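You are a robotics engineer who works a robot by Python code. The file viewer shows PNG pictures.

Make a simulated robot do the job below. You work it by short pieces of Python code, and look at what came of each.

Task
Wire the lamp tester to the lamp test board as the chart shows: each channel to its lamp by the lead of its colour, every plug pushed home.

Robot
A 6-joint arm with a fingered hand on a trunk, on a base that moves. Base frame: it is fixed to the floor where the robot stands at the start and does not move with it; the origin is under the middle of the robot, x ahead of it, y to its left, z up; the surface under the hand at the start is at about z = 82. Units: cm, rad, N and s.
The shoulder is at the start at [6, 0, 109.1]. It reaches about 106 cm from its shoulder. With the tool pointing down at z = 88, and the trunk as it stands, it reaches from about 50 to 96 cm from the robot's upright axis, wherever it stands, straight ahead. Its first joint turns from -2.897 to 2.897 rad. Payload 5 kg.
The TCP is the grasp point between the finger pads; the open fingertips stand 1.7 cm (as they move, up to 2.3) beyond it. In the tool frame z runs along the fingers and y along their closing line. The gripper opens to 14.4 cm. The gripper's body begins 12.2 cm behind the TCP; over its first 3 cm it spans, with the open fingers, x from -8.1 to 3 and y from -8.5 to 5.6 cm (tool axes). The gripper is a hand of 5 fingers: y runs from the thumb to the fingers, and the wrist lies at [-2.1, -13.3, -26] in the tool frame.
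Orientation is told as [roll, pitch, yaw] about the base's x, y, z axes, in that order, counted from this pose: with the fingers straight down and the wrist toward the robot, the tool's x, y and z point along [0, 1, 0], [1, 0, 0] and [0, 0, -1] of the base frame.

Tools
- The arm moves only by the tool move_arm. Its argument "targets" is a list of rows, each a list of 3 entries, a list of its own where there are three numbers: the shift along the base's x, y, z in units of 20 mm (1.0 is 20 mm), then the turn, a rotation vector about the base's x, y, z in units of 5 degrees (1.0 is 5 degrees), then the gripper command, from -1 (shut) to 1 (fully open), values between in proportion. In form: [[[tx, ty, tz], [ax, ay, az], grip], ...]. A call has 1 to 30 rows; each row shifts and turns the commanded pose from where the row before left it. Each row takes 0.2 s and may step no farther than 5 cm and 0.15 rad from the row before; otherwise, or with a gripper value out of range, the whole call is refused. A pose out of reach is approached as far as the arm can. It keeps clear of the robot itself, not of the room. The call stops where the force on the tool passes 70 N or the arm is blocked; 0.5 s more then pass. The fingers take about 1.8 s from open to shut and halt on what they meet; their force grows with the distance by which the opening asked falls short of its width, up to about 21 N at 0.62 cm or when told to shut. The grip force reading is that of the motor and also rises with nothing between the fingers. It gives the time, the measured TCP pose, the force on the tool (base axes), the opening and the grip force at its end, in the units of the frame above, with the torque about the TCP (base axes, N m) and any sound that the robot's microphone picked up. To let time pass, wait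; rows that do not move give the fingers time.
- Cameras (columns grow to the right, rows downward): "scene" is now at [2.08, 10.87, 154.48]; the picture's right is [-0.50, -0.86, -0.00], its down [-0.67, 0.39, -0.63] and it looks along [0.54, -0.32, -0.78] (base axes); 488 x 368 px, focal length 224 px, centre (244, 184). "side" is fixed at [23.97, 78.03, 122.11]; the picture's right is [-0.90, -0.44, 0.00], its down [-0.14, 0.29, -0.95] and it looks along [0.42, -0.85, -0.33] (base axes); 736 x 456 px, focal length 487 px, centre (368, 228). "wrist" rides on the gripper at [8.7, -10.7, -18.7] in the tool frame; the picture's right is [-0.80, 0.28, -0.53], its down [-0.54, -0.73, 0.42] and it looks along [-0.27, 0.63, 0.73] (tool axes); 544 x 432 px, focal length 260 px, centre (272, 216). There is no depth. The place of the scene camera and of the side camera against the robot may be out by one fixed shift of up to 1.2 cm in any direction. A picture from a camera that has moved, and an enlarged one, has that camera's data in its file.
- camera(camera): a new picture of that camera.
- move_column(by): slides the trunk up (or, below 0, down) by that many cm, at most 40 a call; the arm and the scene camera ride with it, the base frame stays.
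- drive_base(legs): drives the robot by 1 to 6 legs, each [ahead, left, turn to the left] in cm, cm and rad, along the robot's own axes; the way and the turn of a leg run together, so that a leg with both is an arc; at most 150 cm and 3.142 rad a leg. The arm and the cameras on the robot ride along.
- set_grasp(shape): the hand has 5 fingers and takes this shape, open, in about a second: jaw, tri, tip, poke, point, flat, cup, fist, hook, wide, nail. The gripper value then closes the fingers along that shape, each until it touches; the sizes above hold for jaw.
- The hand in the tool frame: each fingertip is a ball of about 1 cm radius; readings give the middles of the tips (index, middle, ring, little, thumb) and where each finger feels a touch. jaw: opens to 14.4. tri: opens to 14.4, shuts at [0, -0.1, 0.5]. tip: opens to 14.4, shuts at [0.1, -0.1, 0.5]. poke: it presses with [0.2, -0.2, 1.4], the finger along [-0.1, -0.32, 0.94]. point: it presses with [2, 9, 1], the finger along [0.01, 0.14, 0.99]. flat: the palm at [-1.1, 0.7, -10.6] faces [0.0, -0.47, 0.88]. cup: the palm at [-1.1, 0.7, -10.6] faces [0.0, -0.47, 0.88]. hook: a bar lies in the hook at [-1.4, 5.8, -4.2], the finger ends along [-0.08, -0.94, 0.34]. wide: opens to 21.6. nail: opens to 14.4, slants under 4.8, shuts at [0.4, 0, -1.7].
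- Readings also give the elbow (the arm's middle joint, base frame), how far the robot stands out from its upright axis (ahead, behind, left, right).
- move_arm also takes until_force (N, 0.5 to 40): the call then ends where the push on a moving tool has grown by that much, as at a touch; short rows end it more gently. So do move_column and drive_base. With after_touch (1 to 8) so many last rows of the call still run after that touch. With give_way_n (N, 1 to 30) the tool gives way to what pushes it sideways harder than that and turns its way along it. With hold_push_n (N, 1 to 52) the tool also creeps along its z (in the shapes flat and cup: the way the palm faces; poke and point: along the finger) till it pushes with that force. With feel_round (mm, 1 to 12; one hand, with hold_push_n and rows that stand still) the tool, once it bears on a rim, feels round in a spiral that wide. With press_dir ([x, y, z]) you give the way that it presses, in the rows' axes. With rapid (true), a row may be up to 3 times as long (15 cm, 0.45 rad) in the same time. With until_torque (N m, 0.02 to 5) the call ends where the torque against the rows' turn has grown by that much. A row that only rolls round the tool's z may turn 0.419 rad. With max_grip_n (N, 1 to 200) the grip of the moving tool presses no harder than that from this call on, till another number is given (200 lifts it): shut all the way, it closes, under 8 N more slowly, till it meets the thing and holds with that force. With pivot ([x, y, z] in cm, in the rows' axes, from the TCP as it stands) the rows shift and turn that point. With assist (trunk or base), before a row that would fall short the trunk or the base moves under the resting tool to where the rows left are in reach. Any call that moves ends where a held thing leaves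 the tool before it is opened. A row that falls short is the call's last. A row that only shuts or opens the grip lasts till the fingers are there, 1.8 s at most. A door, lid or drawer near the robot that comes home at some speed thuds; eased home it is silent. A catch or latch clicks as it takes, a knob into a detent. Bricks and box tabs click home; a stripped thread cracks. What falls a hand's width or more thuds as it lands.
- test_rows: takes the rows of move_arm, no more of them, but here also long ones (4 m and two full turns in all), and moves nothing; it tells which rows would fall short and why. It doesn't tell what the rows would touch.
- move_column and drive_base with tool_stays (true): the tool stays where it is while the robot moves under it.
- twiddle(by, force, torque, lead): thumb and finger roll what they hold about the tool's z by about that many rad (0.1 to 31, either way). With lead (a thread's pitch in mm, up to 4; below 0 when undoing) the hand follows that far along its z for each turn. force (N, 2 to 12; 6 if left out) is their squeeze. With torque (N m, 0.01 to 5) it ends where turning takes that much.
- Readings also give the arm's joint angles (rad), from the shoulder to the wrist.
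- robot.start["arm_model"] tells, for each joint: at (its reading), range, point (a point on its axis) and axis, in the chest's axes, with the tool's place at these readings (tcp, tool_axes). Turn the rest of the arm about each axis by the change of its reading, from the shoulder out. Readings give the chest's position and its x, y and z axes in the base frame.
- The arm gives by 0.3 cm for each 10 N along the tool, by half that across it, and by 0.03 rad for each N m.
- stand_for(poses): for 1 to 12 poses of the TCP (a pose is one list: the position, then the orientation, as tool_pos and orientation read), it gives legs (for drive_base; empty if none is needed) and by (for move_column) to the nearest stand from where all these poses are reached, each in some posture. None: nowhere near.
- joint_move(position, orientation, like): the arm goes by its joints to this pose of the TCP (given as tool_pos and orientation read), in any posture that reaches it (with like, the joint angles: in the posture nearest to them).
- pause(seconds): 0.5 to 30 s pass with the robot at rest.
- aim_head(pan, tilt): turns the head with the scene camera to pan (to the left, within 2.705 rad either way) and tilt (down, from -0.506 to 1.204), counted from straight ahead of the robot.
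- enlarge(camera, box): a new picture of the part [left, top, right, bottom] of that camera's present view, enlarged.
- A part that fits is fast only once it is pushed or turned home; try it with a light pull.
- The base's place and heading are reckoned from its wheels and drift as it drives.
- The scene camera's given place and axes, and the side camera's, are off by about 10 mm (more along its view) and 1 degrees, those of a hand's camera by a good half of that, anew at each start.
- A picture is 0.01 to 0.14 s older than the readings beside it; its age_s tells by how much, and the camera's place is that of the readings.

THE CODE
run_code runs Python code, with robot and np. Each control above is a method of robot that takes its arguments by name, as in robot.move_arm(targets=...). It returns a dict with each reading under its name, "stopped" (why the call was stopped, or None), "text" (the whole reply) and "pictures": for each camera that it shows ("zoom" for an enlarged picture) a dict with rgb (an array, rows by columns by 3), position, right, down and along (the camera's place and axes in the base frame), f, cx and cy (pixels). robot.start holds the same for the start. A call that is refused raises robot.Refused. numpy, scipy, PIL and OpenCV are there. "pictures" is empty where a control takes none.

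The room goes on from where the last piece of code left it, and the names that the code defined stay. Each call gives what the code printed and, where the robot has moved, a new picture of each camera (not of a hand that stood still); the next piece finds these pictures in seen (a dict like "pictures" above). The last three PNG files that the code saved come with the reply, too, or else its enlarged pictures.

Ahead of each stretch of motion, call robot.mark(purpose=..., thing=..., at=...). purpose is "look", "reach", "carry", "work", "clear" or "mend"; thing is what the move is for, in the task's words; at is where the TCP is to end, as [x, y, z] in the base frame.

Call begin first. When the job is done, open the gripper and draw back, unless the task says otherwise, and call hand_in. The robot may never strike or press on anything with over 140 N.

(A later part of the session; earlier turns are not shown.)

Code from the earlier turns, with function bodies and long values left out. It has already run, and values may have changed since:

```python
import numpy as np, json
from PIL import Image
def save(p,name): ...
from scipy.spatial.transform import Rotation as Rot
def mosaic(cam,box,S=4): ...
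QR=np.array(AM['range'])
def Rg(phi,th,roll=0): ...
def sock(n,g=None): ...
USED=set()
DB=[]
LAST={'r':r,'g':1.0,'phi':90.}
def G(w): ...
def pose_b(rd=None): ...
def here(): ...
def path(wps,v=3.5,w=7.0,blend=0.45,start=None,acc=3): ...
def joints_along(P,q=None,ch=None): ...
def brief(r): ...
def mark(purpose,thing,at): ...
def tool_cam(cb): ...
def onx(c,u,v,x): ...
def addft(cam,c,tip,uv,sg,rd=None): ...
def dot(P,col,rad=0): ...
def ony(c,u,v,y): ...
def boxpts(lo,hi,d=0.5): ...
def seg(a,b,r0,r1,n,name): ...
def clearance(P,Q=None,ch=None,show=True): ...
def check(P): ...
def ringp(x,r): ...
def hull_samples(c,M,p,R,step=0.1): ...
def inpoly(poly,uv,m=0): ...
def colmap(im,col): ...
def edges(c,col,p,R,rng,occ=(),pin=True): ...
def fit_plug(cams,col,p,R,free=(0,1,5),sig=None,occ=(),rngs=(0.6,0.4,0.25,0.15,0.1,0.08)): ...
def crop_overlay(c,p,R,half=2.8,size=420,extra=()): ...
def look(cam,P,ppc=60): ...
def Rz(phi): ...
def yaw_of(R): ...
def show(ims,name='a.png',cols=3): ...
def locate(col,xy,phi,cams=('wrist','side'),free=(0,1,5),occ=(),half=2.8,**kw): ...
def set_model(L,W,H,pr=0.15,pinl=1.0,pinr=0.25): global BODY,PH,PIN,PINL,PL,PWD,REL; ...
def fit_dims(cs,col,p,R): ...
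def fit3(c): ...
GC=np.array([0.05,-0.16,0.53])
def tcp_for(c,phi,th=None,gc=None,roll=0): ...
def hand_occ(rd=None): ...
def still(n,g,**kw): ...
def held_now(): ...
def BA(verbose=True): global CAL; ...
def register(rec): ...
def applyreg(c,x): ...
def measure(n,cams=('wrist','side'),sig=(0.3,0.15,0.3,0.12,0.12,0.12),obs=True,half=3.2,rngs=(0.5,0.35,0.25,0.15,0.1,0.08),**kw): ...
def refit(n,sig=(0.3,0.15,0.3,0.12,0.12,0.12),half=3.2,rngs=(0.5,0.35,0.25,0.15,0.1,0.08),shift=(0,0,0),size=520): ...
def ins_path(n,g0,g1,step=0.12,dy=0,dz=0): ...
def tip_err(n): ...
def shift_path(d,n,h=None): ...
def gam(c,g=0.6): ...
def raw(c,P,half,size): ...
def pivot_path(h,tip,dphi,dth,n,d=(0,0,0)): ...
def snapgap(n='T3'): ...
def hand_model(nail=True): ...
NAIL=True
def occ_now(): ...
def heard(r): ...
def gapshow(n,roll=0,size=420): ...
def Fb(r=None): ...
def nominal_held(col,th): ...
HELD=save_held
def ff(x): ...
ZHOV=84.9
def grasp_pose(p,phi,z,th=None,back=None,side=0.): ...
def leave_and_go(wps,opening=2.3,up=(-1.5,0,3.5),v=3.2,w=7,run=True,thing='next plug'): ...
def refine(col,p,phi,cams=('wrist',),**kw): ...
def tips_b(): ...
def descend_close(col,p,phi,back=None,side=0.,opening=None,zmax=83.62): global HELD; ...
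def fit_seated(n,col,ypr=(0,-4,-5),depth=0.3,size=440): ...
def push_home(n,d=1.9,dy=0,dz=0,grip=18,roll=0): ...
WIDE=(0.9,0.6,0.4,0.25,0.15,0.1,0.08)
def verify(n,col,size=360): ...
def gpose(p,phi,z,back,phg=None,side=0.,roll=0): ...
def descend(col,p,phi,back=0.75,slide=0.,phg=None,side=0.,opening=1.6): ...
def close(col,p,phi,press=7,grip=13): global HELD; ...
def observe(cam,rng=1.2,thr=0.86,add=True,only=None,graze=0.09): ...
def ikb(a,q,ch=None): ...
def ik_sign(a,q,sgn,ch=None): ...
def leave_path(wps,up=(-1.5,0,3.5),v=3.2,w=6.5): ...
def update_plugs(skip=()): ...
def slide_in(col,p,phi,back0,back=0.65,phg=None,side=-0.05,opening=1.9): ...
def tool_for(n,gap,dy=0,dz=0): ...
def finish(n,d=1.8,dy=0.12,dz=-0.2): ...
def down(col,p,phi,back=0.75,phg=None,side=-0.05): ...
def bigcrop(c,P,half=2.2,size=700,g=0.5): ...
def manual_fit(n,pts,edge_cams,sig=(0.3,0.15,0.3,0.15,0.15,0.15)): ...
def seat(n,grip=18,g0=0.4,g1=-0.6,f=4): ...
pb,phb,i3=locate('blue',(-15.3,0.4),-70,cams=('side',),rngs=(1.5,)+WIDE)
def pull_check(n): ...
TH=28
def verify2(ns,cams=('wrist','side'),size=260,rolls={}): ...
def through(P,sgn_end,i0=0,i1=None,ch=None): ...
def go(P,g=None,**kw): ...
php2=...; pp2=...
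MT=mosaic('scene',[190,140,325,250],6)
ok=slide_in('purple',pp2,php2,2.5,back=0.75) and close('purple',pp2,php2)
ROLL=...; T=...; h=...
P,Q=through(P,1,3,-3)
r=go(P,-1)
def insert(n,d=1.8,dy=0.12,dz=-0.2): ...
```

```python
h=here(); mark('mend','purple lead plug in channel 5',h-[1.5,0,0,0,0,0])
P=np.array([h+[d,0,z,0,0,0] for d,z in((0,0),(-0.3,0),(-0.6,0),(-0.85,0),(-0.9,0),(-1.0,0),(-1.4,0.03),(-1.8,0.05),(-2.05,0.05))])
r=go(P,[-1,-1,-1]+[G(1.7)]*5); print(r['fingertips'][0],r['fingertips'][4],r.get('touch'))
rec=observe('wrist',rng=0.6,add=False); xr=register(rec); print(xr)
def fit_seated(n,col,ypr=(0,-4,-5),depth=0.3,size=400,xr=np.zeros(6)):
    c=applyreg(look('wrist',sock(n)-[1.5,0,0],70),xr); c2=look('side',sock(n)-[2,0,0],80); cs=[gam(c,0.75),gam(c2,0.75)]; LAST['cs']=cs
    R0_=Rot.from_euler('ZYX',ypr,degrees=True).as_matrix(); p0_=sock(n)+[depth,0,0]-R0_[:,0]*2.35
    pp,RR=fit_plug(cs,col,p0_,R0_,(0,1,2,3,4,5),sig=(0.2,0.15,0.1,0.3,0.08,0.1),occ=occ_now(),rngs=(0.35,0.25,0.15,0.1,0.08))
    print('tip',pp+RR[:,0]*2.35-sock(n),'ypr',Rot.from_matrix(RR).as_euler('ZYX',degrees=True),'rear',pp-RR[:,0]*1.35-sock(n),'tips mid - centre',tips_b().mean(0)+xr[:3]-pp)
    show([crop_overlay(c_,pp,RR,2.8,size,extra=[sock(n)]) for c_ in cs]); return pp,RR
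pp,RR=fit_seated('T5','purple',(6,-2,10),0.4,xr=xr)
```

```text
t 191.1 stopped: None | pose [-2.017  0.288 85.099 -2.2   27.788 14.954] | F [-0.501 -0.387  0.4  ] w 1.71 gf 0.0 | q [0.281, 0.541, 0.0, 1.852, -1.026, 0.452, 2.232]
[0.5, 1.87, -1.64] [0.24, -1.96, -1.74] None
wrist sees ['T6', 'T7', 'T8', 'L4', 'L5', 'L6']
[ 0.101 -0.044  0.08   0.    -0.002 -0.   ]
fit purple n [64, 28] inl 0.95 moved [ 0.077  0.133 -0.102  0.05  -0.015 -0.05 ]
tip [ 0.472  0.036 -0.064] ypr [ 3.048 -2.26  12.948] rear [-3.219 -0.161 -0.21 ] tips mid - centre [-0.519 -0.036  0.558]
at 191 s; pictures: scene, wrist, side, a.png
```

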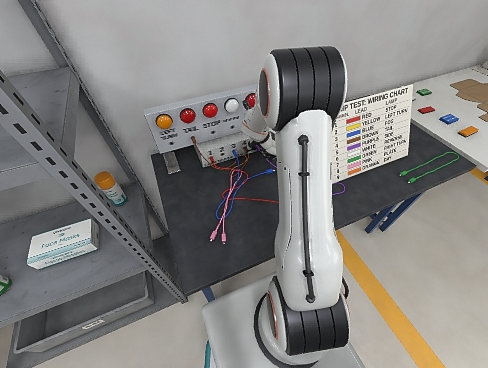

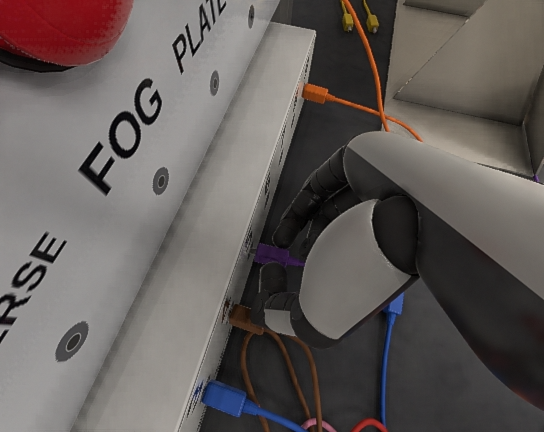

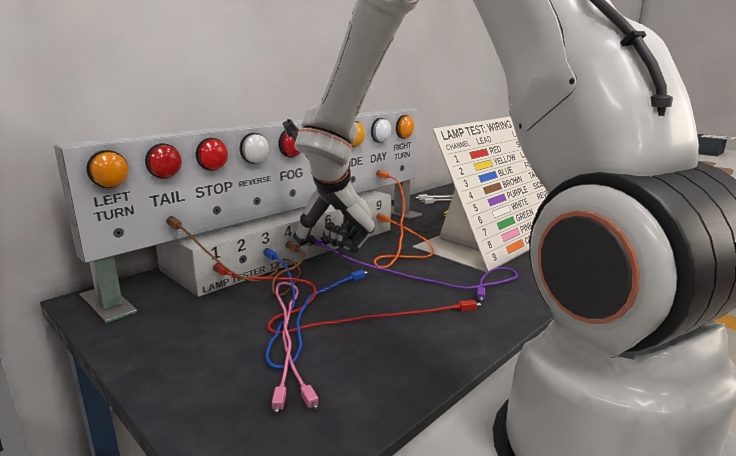

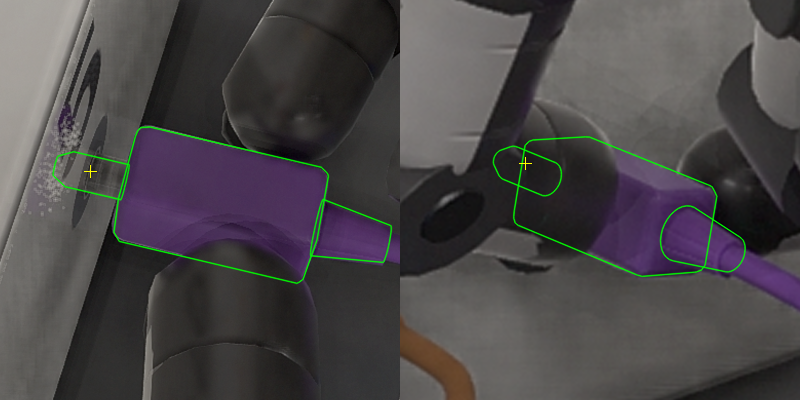

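```python
h=here(); c=tips_b().mean(0)
P=np.array([np.r_[c+np.array([-0.35,0.03,-0.4])*t-Rg(h[3],h[4],h[5]+5*t)@Rg(*h[3:]).T@(c-h[:3]),h[3],h[4],h[5]+5*t] for t in(0,0.35,0.7,1)])
r=go(P); r=still(1,-1,max_grip_n=21); print(r['fingertips'][0],r['fingertips'][4],r.get('touch'))
pp,RR=fit_seated('T5','purple',(3,-2,15),0.45,xr=xr)
```

```text
t 192.7 stopped: None | pose [-2.417  0.434 84.729 -2.028 27.96  19.882] | F [-0.25  -0.193 -0.8  ] w 1.71 gf 0.0 | q [0.321, 0.539, 0.0, 1.854, -0.777, 0.393, 2.028]
t 194.0 stopped: None | pose [-2.389  0.444 84.719 -2.028 27.96  19.882] | F [-0.024 -0.538 -1.3  ] w 0.8 gf 20.7 | q [0.321, 0.539, 0.0, 1.852, -0.777, 0.394, 2.028]
[0.52, 1.43, -1.61] [0.34, -1.36, -1.87] [[0.45, 0.67, -1.51], None, None, None, [0.35, -0.6, -1.91]]
fit purple n [66, 9] inl 0.96 moved [ 0.086  0.028 -0.062 -0.01   0.009  0.011]
tip [ 0.534  0.078 -0.062] ypr [ 3.745 -1.688 14.417] rear [-3.156 -0.164 -0.171] tips mid - centre [-0.936 -0.133  0.153]
at 194 s; pictures: scene, wrist, side, a.png
```

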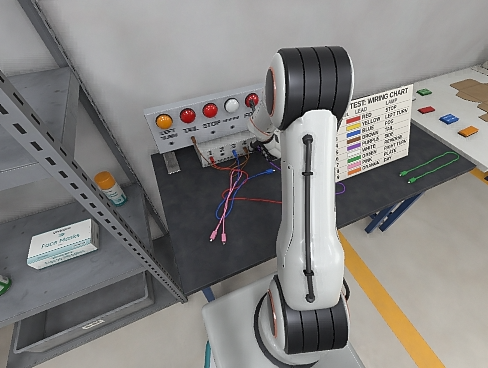

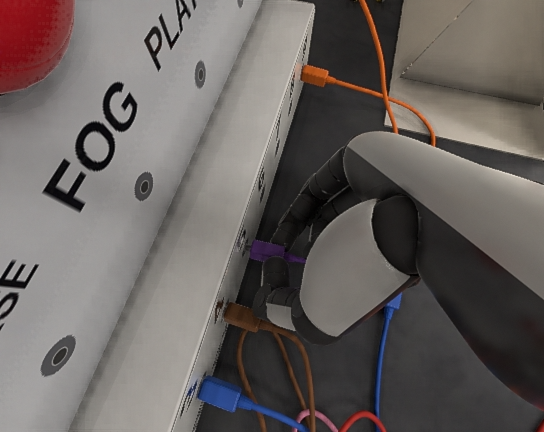

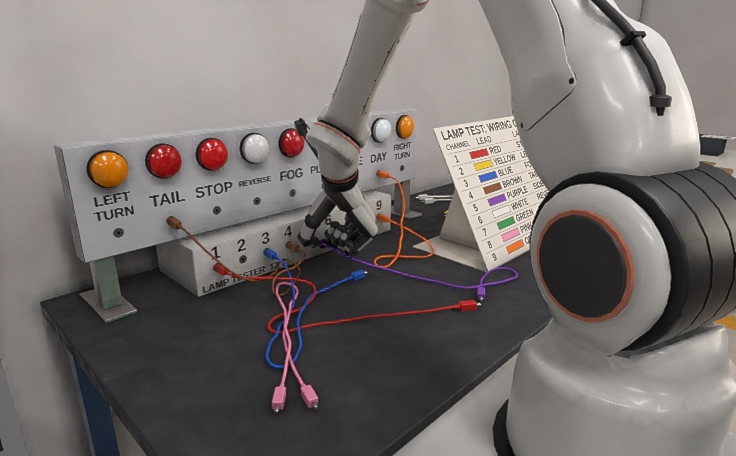

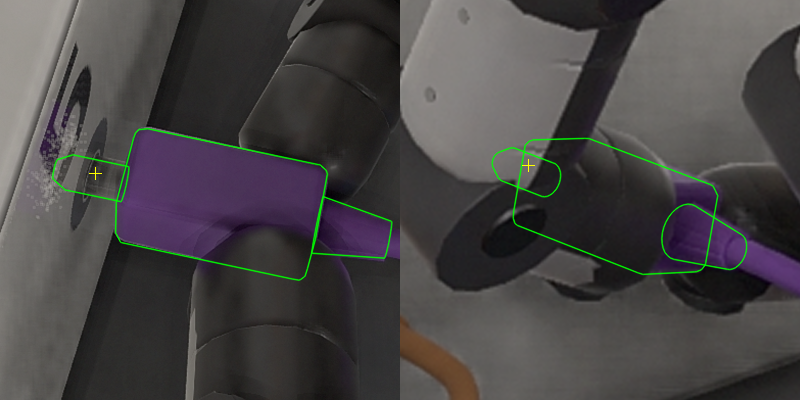

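```python
s=push_home('T5',d=1.75,dy=0.33,dz=0.15,grip=21,roll=14)
if s: pull_check('T5'); update_plugs(); show(gapshow('T5',14,size=340))
```

```text
t 195.8 stopped: None | pose [-1.468  0.596 84.789 -2.773 27.903 20.111] | F [-21.394  -1.218   0.8  ] w 0.91 gf 20.5 | q [0.311, 0.562, 0.0, 1.817, -0.763, 0.419, 2.018]
['heard: snap'] [0.61, 1.41, -1.51] [0.16, -1.39, -2.03] [[0.53, 0.68, -1.64], None, None, None, [0.22, -0.47, -1.94]]
t 196.7 stopped: None | pose [-1.709  0.681 84.819 -2.257 28.075 20.054] | F [-0.847 -2.732 -0.2  ] w 0.8 gf 20.8 | q [0.314, 0.548, 0.0, 1.836, -0.771, 0.405, 2.026]
t 197.4 stopped: None | pose [-1.856  0.799 84.789 -2.143 27.96  20.054] | F [ 4.085 -2.599  0.1  ] w 0.76 gf 21.3 | q [0.312, 0.545, 0.0, 1.84, -0.77, 0.405, 2.023]
pull [ 4.085 -2.599  0.1  ] [] [0.63, 1.48, -1.47] [0.37, -1.35, -1.86]
at 197 s; pictures: scene, wrist, side, a.png
```

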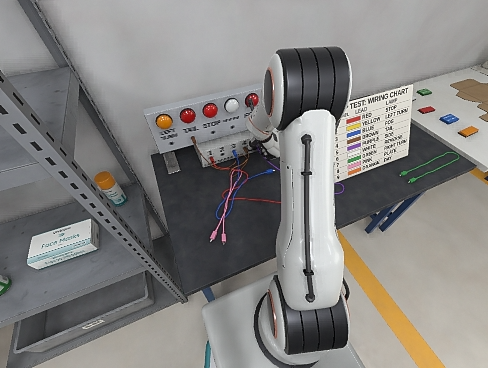

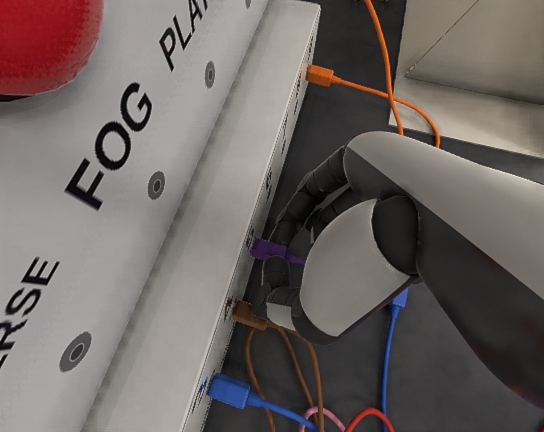

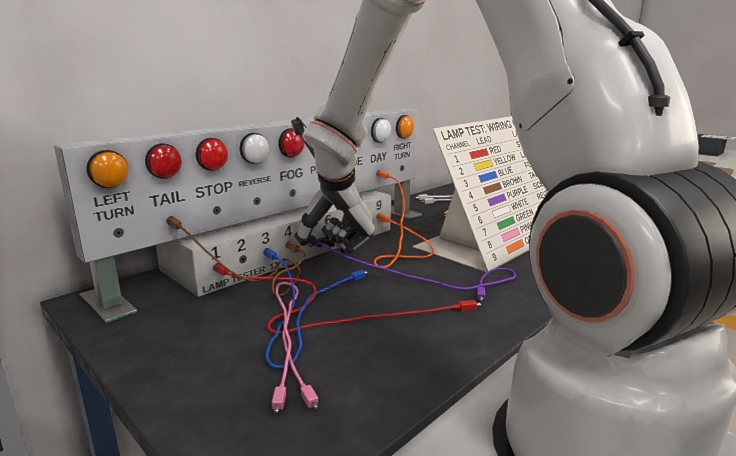

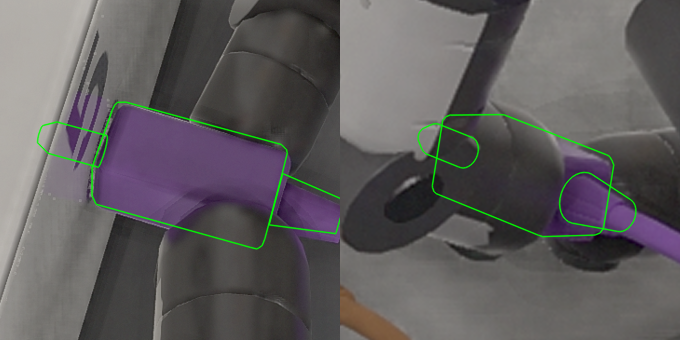

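```python
pb,phb,i3=locate('blue',pb,phb,cams=('side',),rngs=WIDE)
q=np.array(LAST['r']['joint angles']); ROLL=0
for TH in(22,28,34):
  for phg in(-92,-84,-78,-72):
    g=gpose(pb,phb,83.2,0.75,phg); qq=ik_sign(g,q,1); print(TH,phg,None if qq is None else (qq[4:],[x[:3] for x in clearance([g],[qq],show=False) if x[2]!='table'][:4]))
c=look('side',pb,25); show([c['rgb']])
```

```text
fit blue n [72] inl 0.94 moved [ 0.004  0.007 -0.006]
  -> [-14.064  -0.31   82.6  ] -93.1
22 -92 (array([-1.008,  1.928,  2.642]), [(-2.5, 'wrist', 'lamps'), (-1.2, 'forearm', 'lamps'), (-0.7, 'flange', 'lamps'), (-0.3, 'wrist', 'board')])
22 -84 (array([-1.024,  1.818,  2.63 ]), [(-0.5, 'wrist', 'lamps'), (0.8, 'forearm', 'lamps'), (1.3, 'wrist', 'board'), (1.4, 'flange', 'lamps')])
22 -78 (array([-1.038,  1.734,  2.623]), [(0.3, 'wrist', 'lamps'), (1.6, 'forearm', 'lamps'), (2.2, 'flange', 'lamps'), (2.7, 'wrist', 'board')])
22 -72 (array([-1.056,  1.649,  2.618]), [(1.6, 'wrist', 'lamps'), (2.9, 'forearm', 'lamps'), (3.4, 'flange', 'lamps')])
28 -92 (array([-1.073,  1.933,  2.735]), [(-1.9, 'wrist', 'lamps'), (-0.6, 'forearm', 'lamps'), (-0.4, 'wrist', 'board'), (-0.1, 'flange', 'lamps')])
28 -84 (array([-1.085,  1.812,  2.738]), [(-0.9, 'wrist', 'lamps'), (0.4, 'forearm', 'lamps'), (1.0, 'flange', 'lamps'), (1.5, 'wrist', 'board')])
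28 -78 (array([-1.099,  1.721,  2.742]), [(0.6, 'wrist', 'lamps'), (1.9, 'forearm', 'lamps'), (2.4, 'flange', 'lamps'), (3.2, 'wrist', 'board')])
28 -72 (array([-1.118,  1.63 ,  2.748]), [(2.2, 'wrist', 'lamps'), (3.5, 'forearm', 'lamps')])
34 -92 (array([-1.143,  1.951,  2.82 ]), [(-2.2, 'wrist', 'lamps'), (-0.9, 'forearm', 'lamps'), (-0.5, 'wrist', 'board'), (-0.4, 'flange', 'lamps')])
34 -84 (array([-1.152,  1.818,  2.84 ]), [(-0.4, 'wrist', 'lamps'), (0.9, 'forearm', 'lamps'), (1.5, 'flange', 'lamps'), (1.7, 'wrist', 'board')])
34 -78 (array([-1.166,  1.721,  2.855]), [(1.4, 'wrist', 'lamps'), (2.7, 'forearm', 'lamps'), (3.2, 'flange', 'lamps'), (3.6, 'wrist', 'board')])
34 -72 (array([-1.187,  1.626,  2.872]), [(3.4, 'wrist', 'lamps')])
at 197 s; pictures: a.png
```

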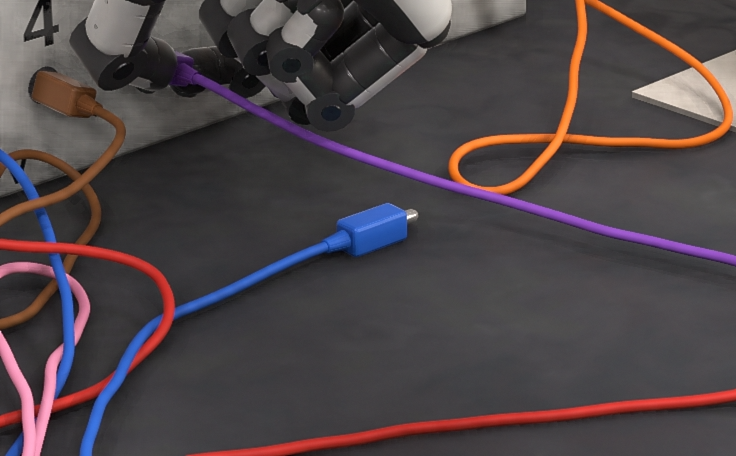

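```python
TH=31; phg=-76
g1=gpose(pb,phb,ZHOV,0.6,phg)
P=leave_path([(-13,0,91,-45,TH,4),g1+[0,0,2,0,0,0],g1],up=(-1.5,-0.5,3.5)); Q=check(P)
mark('reach','blue lead, second plug',P[-1]); r=go(P,[G(1.7)]*7+[G(2.4)]*(len(P)-8))
pb,phb,ims=refine('blue',pb,phb)
if not r['stopped'] and down('blue',pb,phb,0.6,phg):
    r=still(1,-1,max_grip_n=6); print(r['fingertips'][0],r['fingertips'][4],r.get('touch'))
    pb,phb,ims=refine('blue',pb,(phb+phg)/2,rngs=(0.7,0.5,0.3,0.15,0.1,0.08)); print('skew',phb-here()[3])
show(ims)
```

```text
rows 19 ik err 0.01 min|q6| 0.41 max dq 0.23 q end [ 0.079  0.84   0.     1.481 -1.148  1.713  2.777]
clear: [(-0.3, 'indextip', 'plugs', 3), (0.1, 'thumb', 'plugs', 1), (0.1, 'thumbtip', 'plugs', 0), (0.7, 'curled', 'plugs', 2), (1.1, 'thumbtip', 'tester', 3), (1.2, 'indextip', 'tester', 3), (1.2, 'wrist', 'lamps', 18), (1.3, 'thumb', 'tester', 3), (1.8, 'index', 'tester', 3)]
t 203.3 stopped: None | pose [-13.88   -0.135  83.439 -76.008  31.283  -0.344] | F [0.373 0.448 0.4  ] w 2.16 gf 0.1 | q [0.079, 0.836, 0.0, 1.489, -1.152, 1.714, 2.779]
fit blue n [63] inl 0.95 moved [ 0.019 -0.03  -0.021]
  -> [-14.095  -0.327  82.6  ] -94.3
t 204.5 stopped: None | pose [-14.098  -0.391  81.789 -76.065  30.825  -0.   ] | F [-0.661 -0.231  0.2  ] w 2.16 gf 0.1 | q [0.082, 0.862, 0.0, 1.485, -1.136, 1.681, 2.8]
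tips z [83.267 83.464] behind centre [0.581 0.136] touch None
t 205.8 stopped: None | pose [-14.101  -0.382  81.789 -75.836  30.653  -0.057] | F [0.817 0.391 0.4  ] w 0.96 gf 5.7 | q [0.084, 0.86, 0.0, 1.485, -1.136, 1.681, 2.798]
[0.4, 1.42, -1.63] [0.29, -1.68, -1.77] [[0.51, 0.66, -1.41], None, None, None, [-0.03, -0.84, -1.71]]
fit blue n [52] inl 0.88 moved [ 0.003 -0.13   0.038]
  -> [-14.224  -0.342  82.6  ] -83.0
skew -7.134951383593815
at 206 s; pictures: scene, wrist, side, a.png
```

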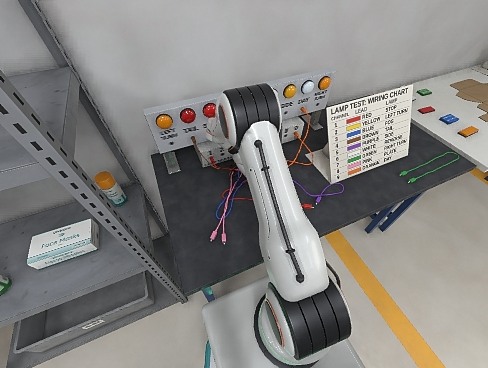

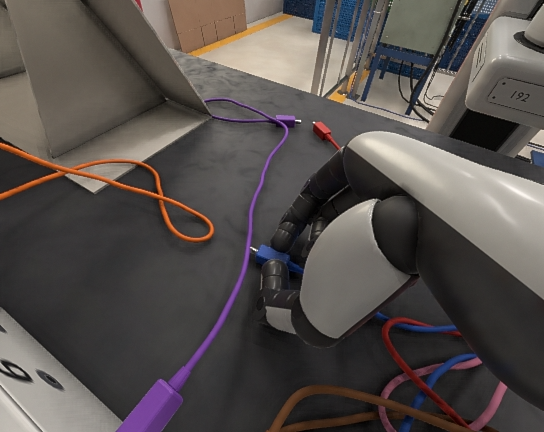

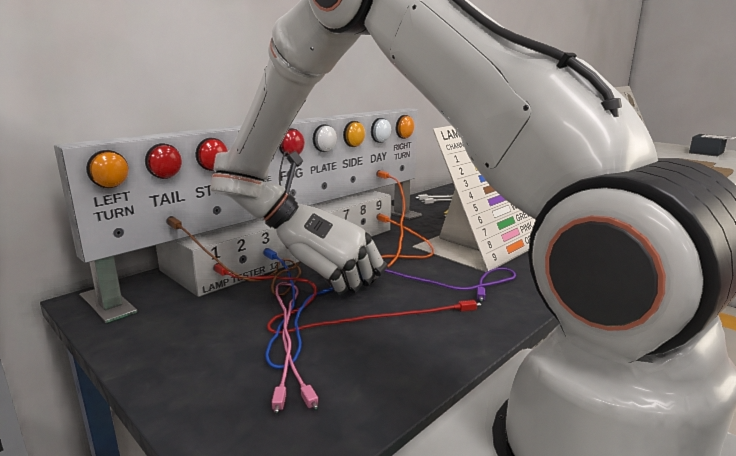

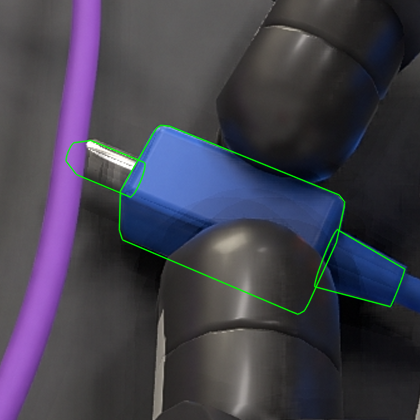

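```python
import inspect
print(pose_b(), tips_b(), HELD, USED, TH, ROLL, NAIL, GC)
```

```text
(array([-14.101,  -0.382,  81.789]), array([[ 0.211, -0.97 ,  0.124],
       [-0.834, -0.245, -0.495],
       [ 0.51 ,  0.001, -0.86 ]])) [[-15.595  -0.257  83.396]
 [-12.63    0.663  83.457]] {'pc': array([ 0.533, -0.123, -0.932]), 'Rc': array([[ 0.879, -0.027,  0.477],
       [-0.033, -0.999,  0.004],
       [ 0.476, -0.019, -0.879]]), 'col': 'purple'} {'T5', 'T9', 'T1', 'L2', 'T4', 'L8', 'T3'} 31 0 True [ 0.05 -0.16  0.53]
at 206 s; pictures: none, as the robot has not moved
```

```python
print(here(), LAST['g'], LAST['r']['gripper_width'], LAST['r']['grasp_force'], Fb())
p,ph,ims=refine('blue',pb,phb,cams=('wrist','side'))
show(ims,'a.png')
w=robot.camera(camera='wrist')['pictures']['wrist']; Image.fromarray(np.asarray(w['rgb']).astype(np.uint8)).resize((1088,864),Image.LANCZOS).save('b.png')
m=mosaic('side',[60,60,560,330],S=3); Image.fromarray(m['rgb']).save('c.png')
```

```text
[-14.101  -0.382  81.789 -75.836  30.653  -0.057] -1 0.96 5.7 [0.817 0.391 0.4  ]
fit blue n [51, 1] inl 0.87 moved [-0.001 -0.002  0.002]
  -> [-14.227  -0.341  82.6  ] -82.9
at 206 s; pictures: a.png, b.png, c.png
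```

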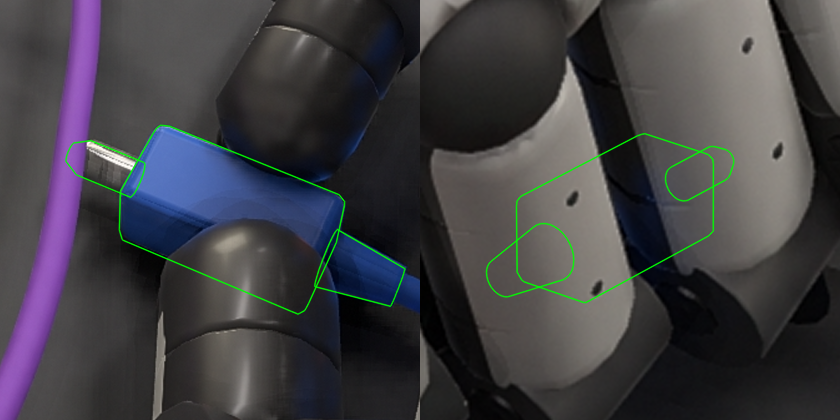

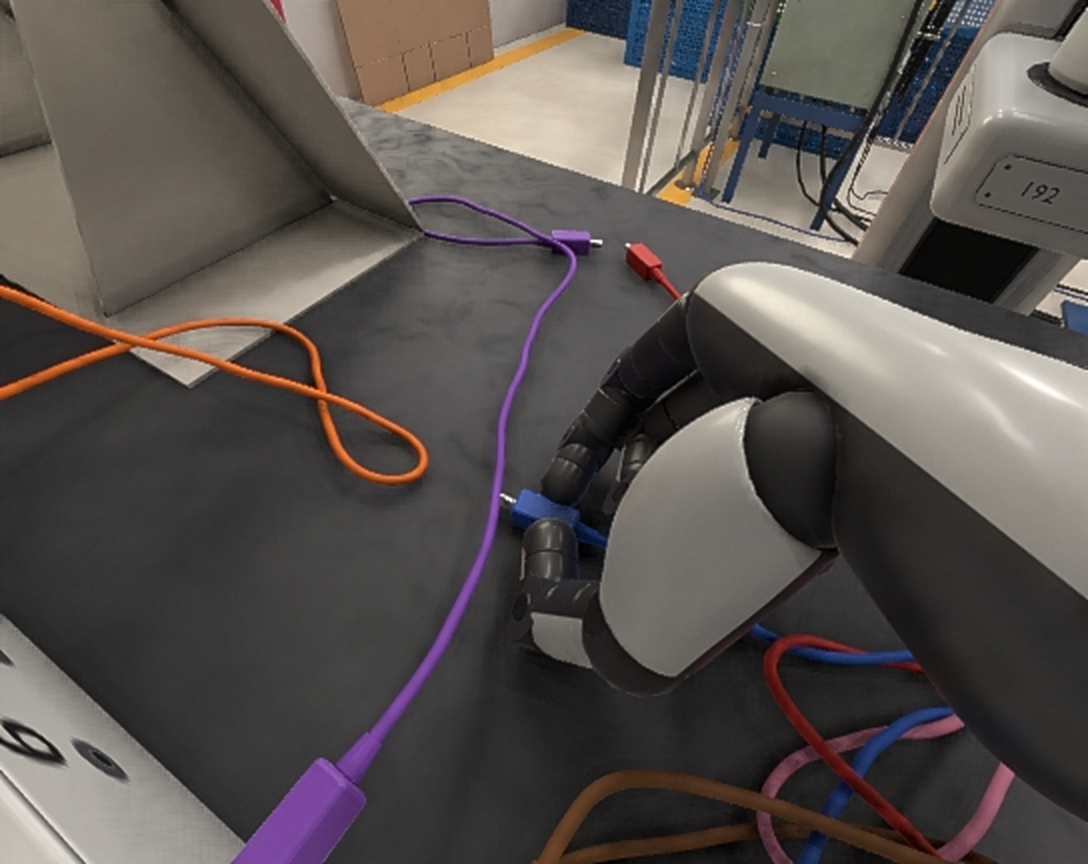

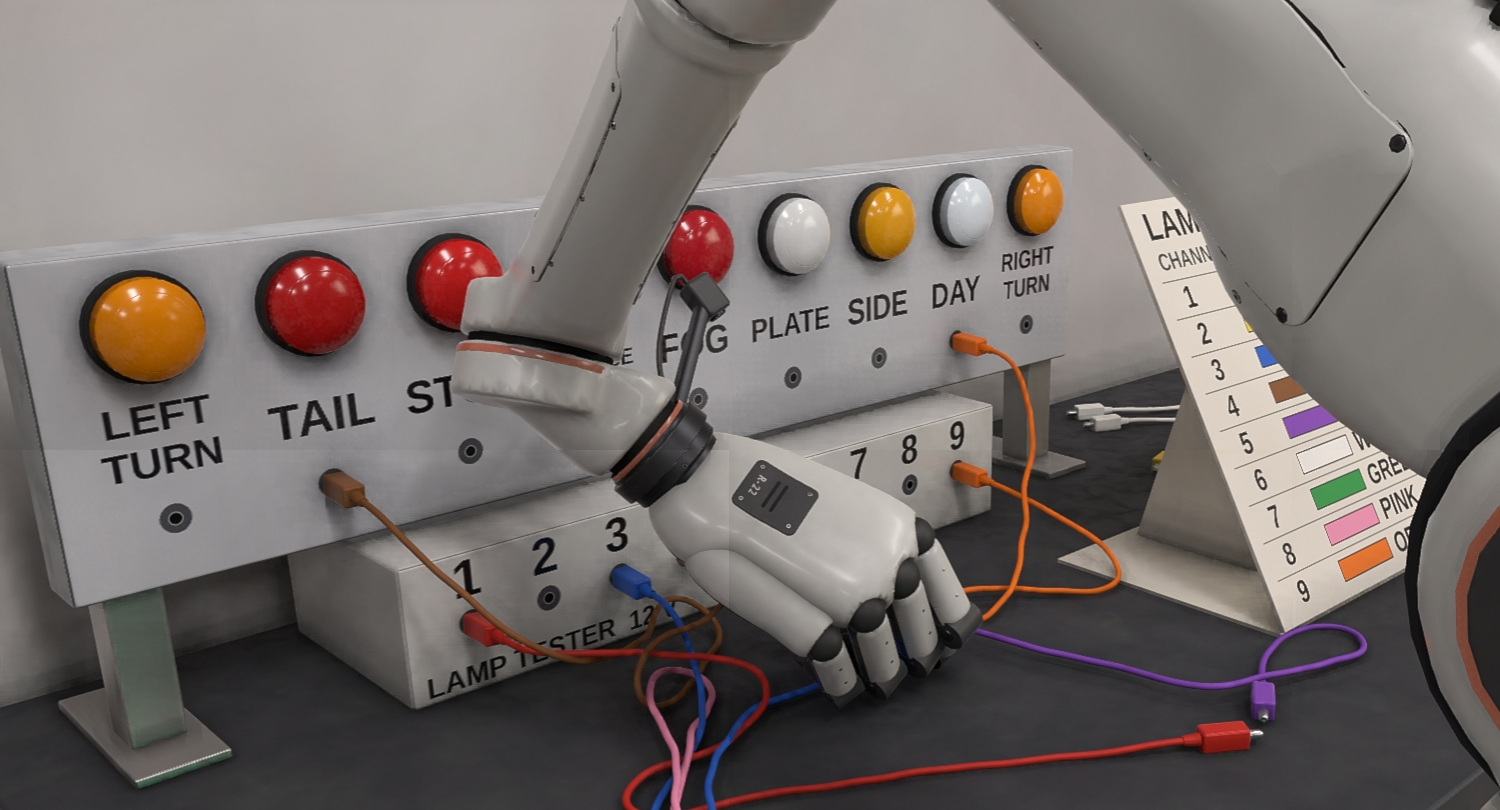

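```python
mark('reach','blue lead plug',here())
ok=close('blue',pb,phb); print(ok, here())
a=tool_for('L5',-1.0); print(a)
q=ik_sign(a,LAST['r']['joints'] if 'joints' in LAST['r'] else None,1) if False else None
print([k for k in LAST['r'].keys()])
```

```text
t 207.0 stopped: None | pose [-14.117  -0.398  81.679 -75.836  30.653   0.057] | F [0.718 0.674 4.9  ] w 0.92 gf 12.8 | q [0.084, 0.864, 0.0, 1.487, -1.134, 1.676, 2.801]
tips z [83.307 83.445] [0.48, 1.31, -1.61] [0.29, -1.59, -1.88] touch [[0.29, 0.6, -1.42], None, None, None, [0.15, -0.66, -1.62]]
fit blue n [43] inl 0.94 moved [-0.023 -0.163 -0.     0.036]
pc [ 0.373  0.249 -0.874] ypr in hand [-5.089 -0.35  -0.035] grip behind centre 0.47
True [-14.117  -0.398  81.679 -75.836  30.653   0.057]
[ 3.753  0.256 94.163  5.089 30.648  0.   ]
['stopped', 'text', 'clock', 'tool_pos', 'orientation', 'contact_force', 'mean force', 'wrist_torque', 'gripper_width', 'grasp_force', 'shape', 'fingertips', 'touch', 'joint angles', 'elbow', "joints allow a turn about the tool's z of", 'trunk travel left (down, up)', 'robot x, y, heading', 'stands out', 'chest position', 'chest axes', 'head pan, tilt', 'pictures']
at 207 s; pictures: scene, wrist, side, a.png
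```

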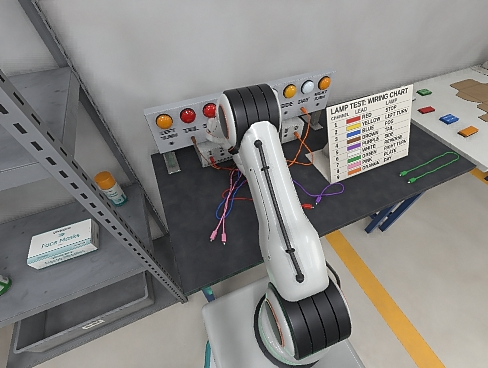

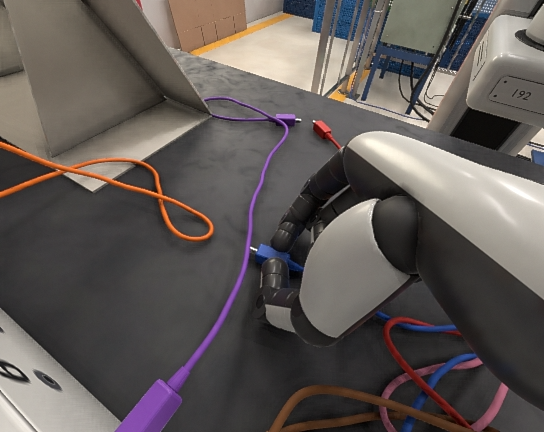

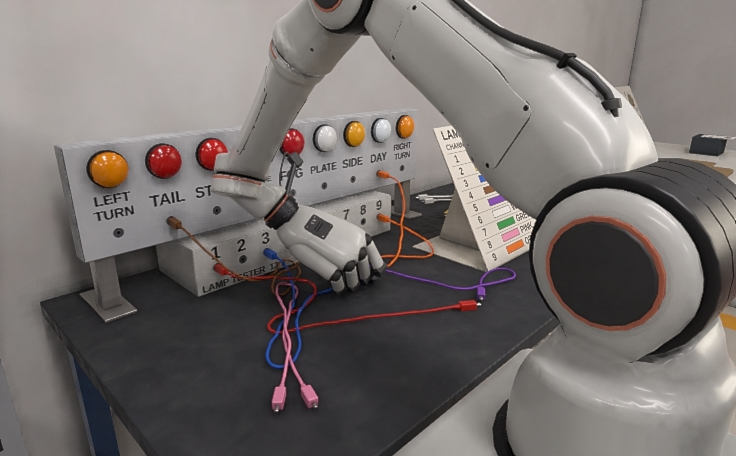

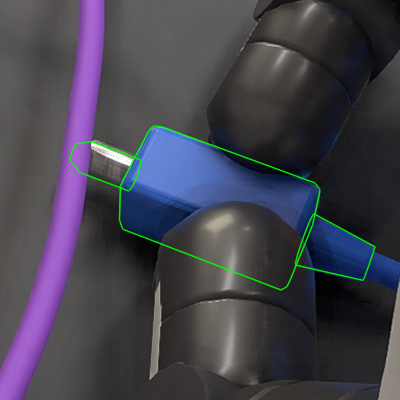

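```python
h=here(); pre=tool_for('L5',1.2,0,0.3); pre[4]=28; 
TH=28
print(tool_for('L5',1.2,0,0.3))
pre=tool_for('L5',1.2,0,0.3)
w1=h+[-0.5,0.9,0.5,0,0,0]
w2=np.array([-15.3,1.5,87.0,-62,30.6,0])
w3=np.array([-10,1.5,95,-15,30.6,0])
w4=pre+[-3,0,0.3,0,0,0]
P=path([w1,w2,w3,w4,pre],v=2.6,w=6)
Q=check(P); print(P.round(1)[:8]); print(Q[:,6].max(), QR)
print(clearance(np.array([tool_for('L5',-1.0)]),None))
```

```text
[ 1.553  0.256 94.463  5.089 30.648  0.   ]
rows 18 ik err 0.01 min|q6| 0.58 max dq 0.1 q end [ 0.202  0.437  0.     1.835 -1.384  0.593  2.33 ]
clear: [(0.2, 'thumbtip', 'table', 0), (0.3, 'indextip', 'table', 0), (0.5, 'thumb', 'table', 0), (1.1, 'curled', 'table', 0), (1.2, 'index', 'table', 0), (1.7, 'wrist', 'lamps', 0), (2.8, 'indextip', 'board', 18), (3.0, 'forearm', 'lamps', 0), (3.1, 'index', 'board', 18)]
[[-14.1  -0.4  81.7 -75.8  30.7   0.1]
 [-14.5   0.2  82.  -75.8  30.7   0.1]
 [-14.8   0.7  83.3 -72.5  30.6   0. ]
 [-15.    1.1  85.3 -66.9  30.6   0. ]
 [-15.    1.4  86.9 -61.3  30.6   0. ]
 [-14.6   1.5  88.1 -55.6  30.6   0. ]
 [-13.9   1.5  89.  -50.   30.6   0. ]
 [-13.3   1.5  90.  -44.4  30.6   0. ]]
2.804652659502662 [[-2.862  2.862]
 [-1.466  2.059]
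 [ 0.     0.   ]
 [ 0.035  2.566]
 [-2.862  2.862]
 [-2.862  2.862]
 [-3.002  3.002]]
clear: [(0.6, 'indextip', 'board', 0), (0.9, 'index', 'board', 0), (0.9, 'thumbtip', 'board', 0), (1.5, 'thumb', 'board', 0), (1.9, 'palm', 'lamps', 0), (2.7, 'index', 'lamps', 0), (2.8, 'thumb', 'lamps', 0), (3.1, 'curled', 'board', 0), (3.5, 'palm', 'board', 0)]
[(0.6, 'indextip', 'board', 0), (0.9, 'index', 'board', 0), (0.9, 'thumbtip', 'board', 0), (1.5, 'thumb', 'board', 0), (1.9, 'palm', 'lamps', 0), (2.7, 'index', 'lamps', 0), (2.8, 'thumb', 'lamps', 0), (3.1, 'curled', 'board', 0), (3.5, 'palm', 'board', 0)]
at 207 s; pictures: none, as the robot has not moved
```

```python
w1=h+[-0.45,1.5,0.45,0,0,0]
w2=np.array([-15.3,2.0,86.5,-64,30.6,0])
P=path([w1,w2,w3,w4,pre],v=2.6,w=6)
Q=check(P)
mark('carry','blue lead plug',pre)
r=go(P,-1)
measure('L5')
```

```text
rows 18 ik err 0.01 min|q6| 0.58 max dq 0.1 q end [ 0.202  0.437  0.     1.835 -1.384  0.593  2.33 ]
clear: [(0.2, 'thumbtip', 'table', 0), (0.3, 'indextip', 'table', 0), (0.5, 'thumb', 'table', 0), (1.1, 'curled', 'table', 0), (1.2, 'index', 'table', 0), (1.7, 'wrist', 'lamps', 0), (2.8, 'indextip', 'board', 18), (3.0, 'forearm', 'lamps', 0), (3.1, 'index', 'board', 18)]
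t 211.0 stopped: None | pose [ 1.712  0.255 94.259  4.962 30.653  0.172] | F [ 0.297 -0.85   0.3  ] w 0.81 gf 13.1 | q [0.199, 0.447, 0.0, 1.831, -1.388, 0.595, 2.337]
wrist sees ['L4', 'L6', 'L9']
reg [-0.047 -0.133  0.02   0.002  0.001 -0.   ]
fit blue n [57, 24] inl 0.94 moved [ 0.039  0.267 -0.173 -0.099 -0.023 -0.012]
tip - socket [-1.003  0.232 -0.021] yaw,pitch(down),roll [-0.768 -1.361 -5.574] pc [ 0.339 -0.014 -0.693]
at 211 s; pictures: scene, wrist, side, a.png
```

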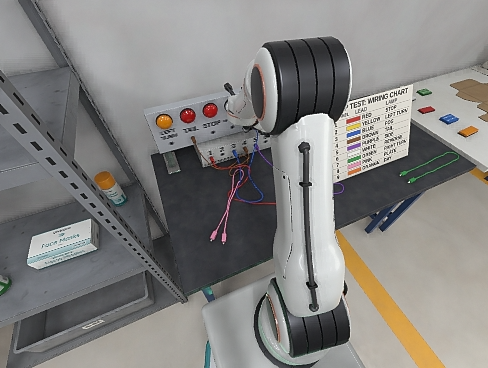

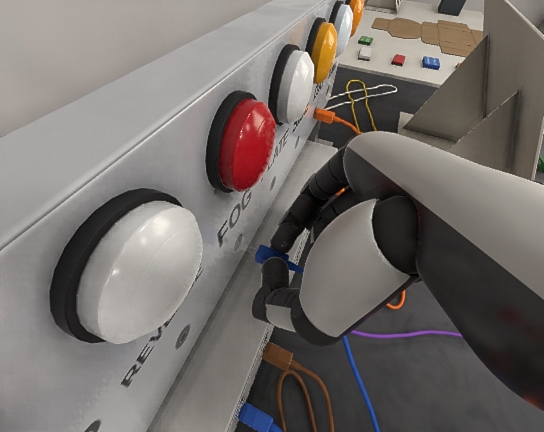

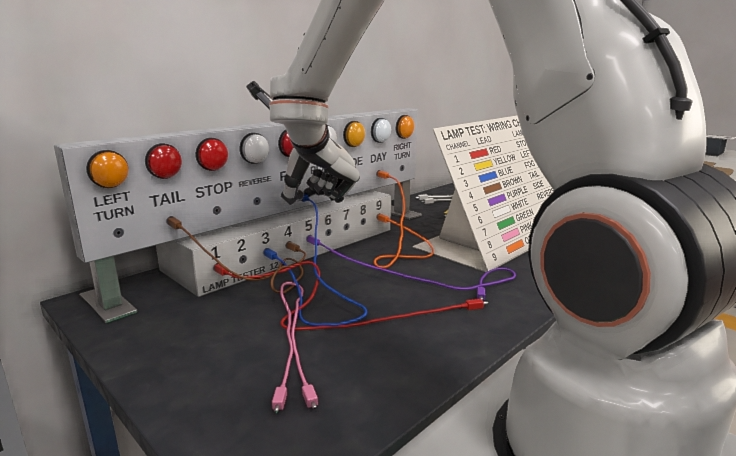

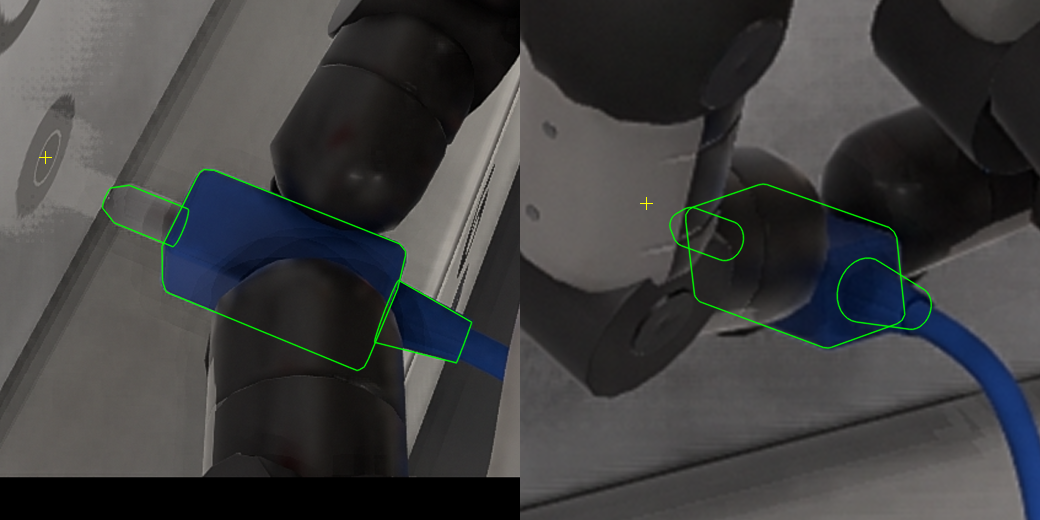

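```python
s=insert('L5'); print(s, USED)
```

```text
t 214.0 stopped: stopped in row 10: the force on the tool changed by as much as was asked; the commanded pose now lies on the row's line, as far along as the tool got | pose [ 2.829 -0.182 94.279  5.821 29.393 -0.057] | F [-2.233 -0.885  0.1  ] w 0.63 gf 18.3 | q [0.202, 0.478, 0.0, 1.772, -1.328, 0.606, 2.239]
tip by arm [ 0.131 -0.166 -0.051] [0.39, 1.34, -1.46] [0.33, -1.48, -1.79] [[0.18, 0.56, -1.19], None, None, None, [-0.01, -0.66, -1.41]]
not pushing
False {'T5', 'T9', 'T1', 'L2', 'T4', 'L8', 'T3'}
at 214 s; pictures: scene, wrist, side, a.png
```

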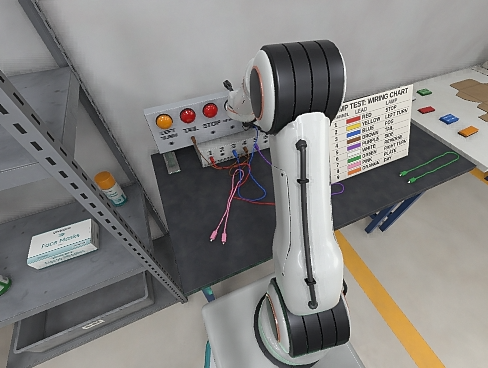

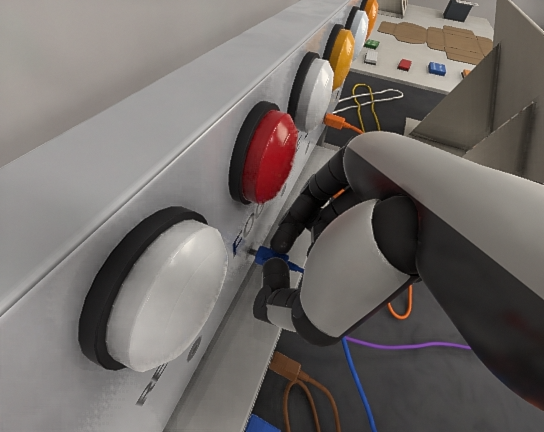

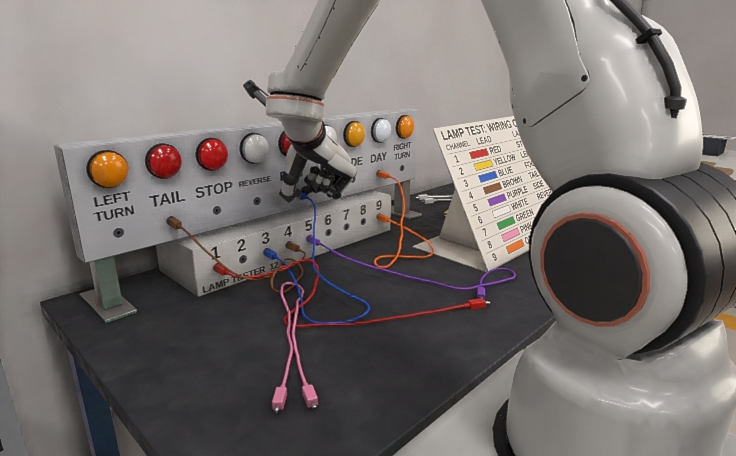

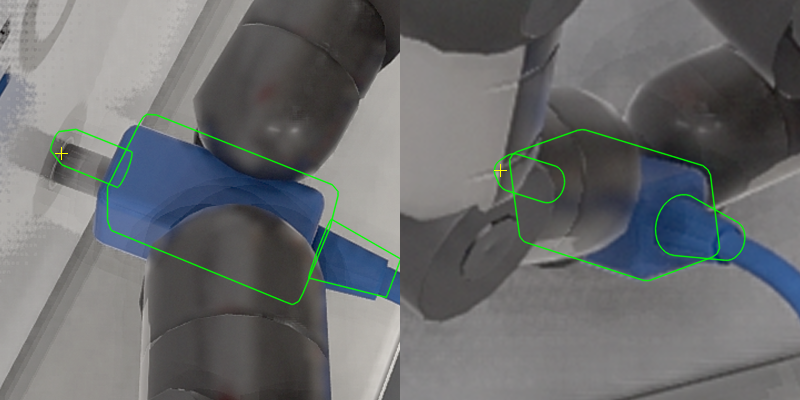

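```python
measure('L5')
```

```text
wrist sees ['L4', 'L6', 'L9']
reg [-0.038 -0.023  0.266  0.001  0.     0.001]
fit blue n [65, 23] inl 0.89 moved [ 0.108  0.076  0.046 -0.025 -0.025  0.04 ]
tip - socket [0.236 0.015 0.034] yaw,pitch(down),roll [ 2.546 -1.266 -7.385] pc [ 0.458 -0.083 -0.669]
at 214 s; pictures: a.png
```

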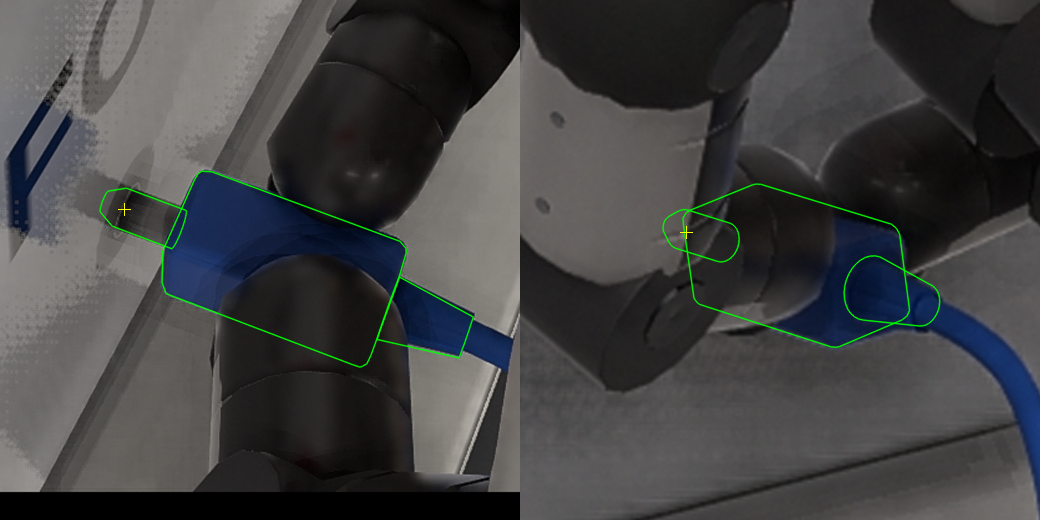

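```python
s=finish('L5',1.8,0.22,-0.18); print(s,USED); show(gapshow('L5',size=340))
```

```text
t 215.8 stopped: None | pose [ 3.908  0.004 94.329  5.478 29.45  -0.057] | F [-19.742  -1.701   5.4  ] w 0.85 gf 18.5 | q [0.195, 0.51, 0.0, 1.726, -1.307, 0.623, 2.217]
['heard: snap'] [0.4, 1.41, -1.56] [0.09, -1.61, -1.92] [[0.06, 0.57, -1.07], None, None, None, [-0.22, -0.68, -1.35]]
t 216.7 stopped: None | pose [ 3.727  0.068 94.299  5.936 29.507 -0.057] | F [ 1.819 -3.39   3.   ] w 0.71 gf 17.9 | q [0.195, 0.496, 0.0, 1.747, -1.323, 0.613, 2.234]
t 217.3 stopped: None | pose [ 3.669  0.08  94.279  5.936 29.335 -0.057] | F [ 5.538 -2.515  0.5  ] w 0.68 gf 17.8 | q [0.195, 0.494, 0.0, 1.747, -1.319, 0.614, 2.229]
pull [ 5.538 -2.515  0.5  ] [] [0.41, 1.38, -1.48] [0.33, -1.49, -1.86]
True {'T5', 'T9', 'T1', 'L2', 'T4', 'L8', 'T3', 'L5'}
at 217 s; pictures: scene, wrist, side, a.png
```

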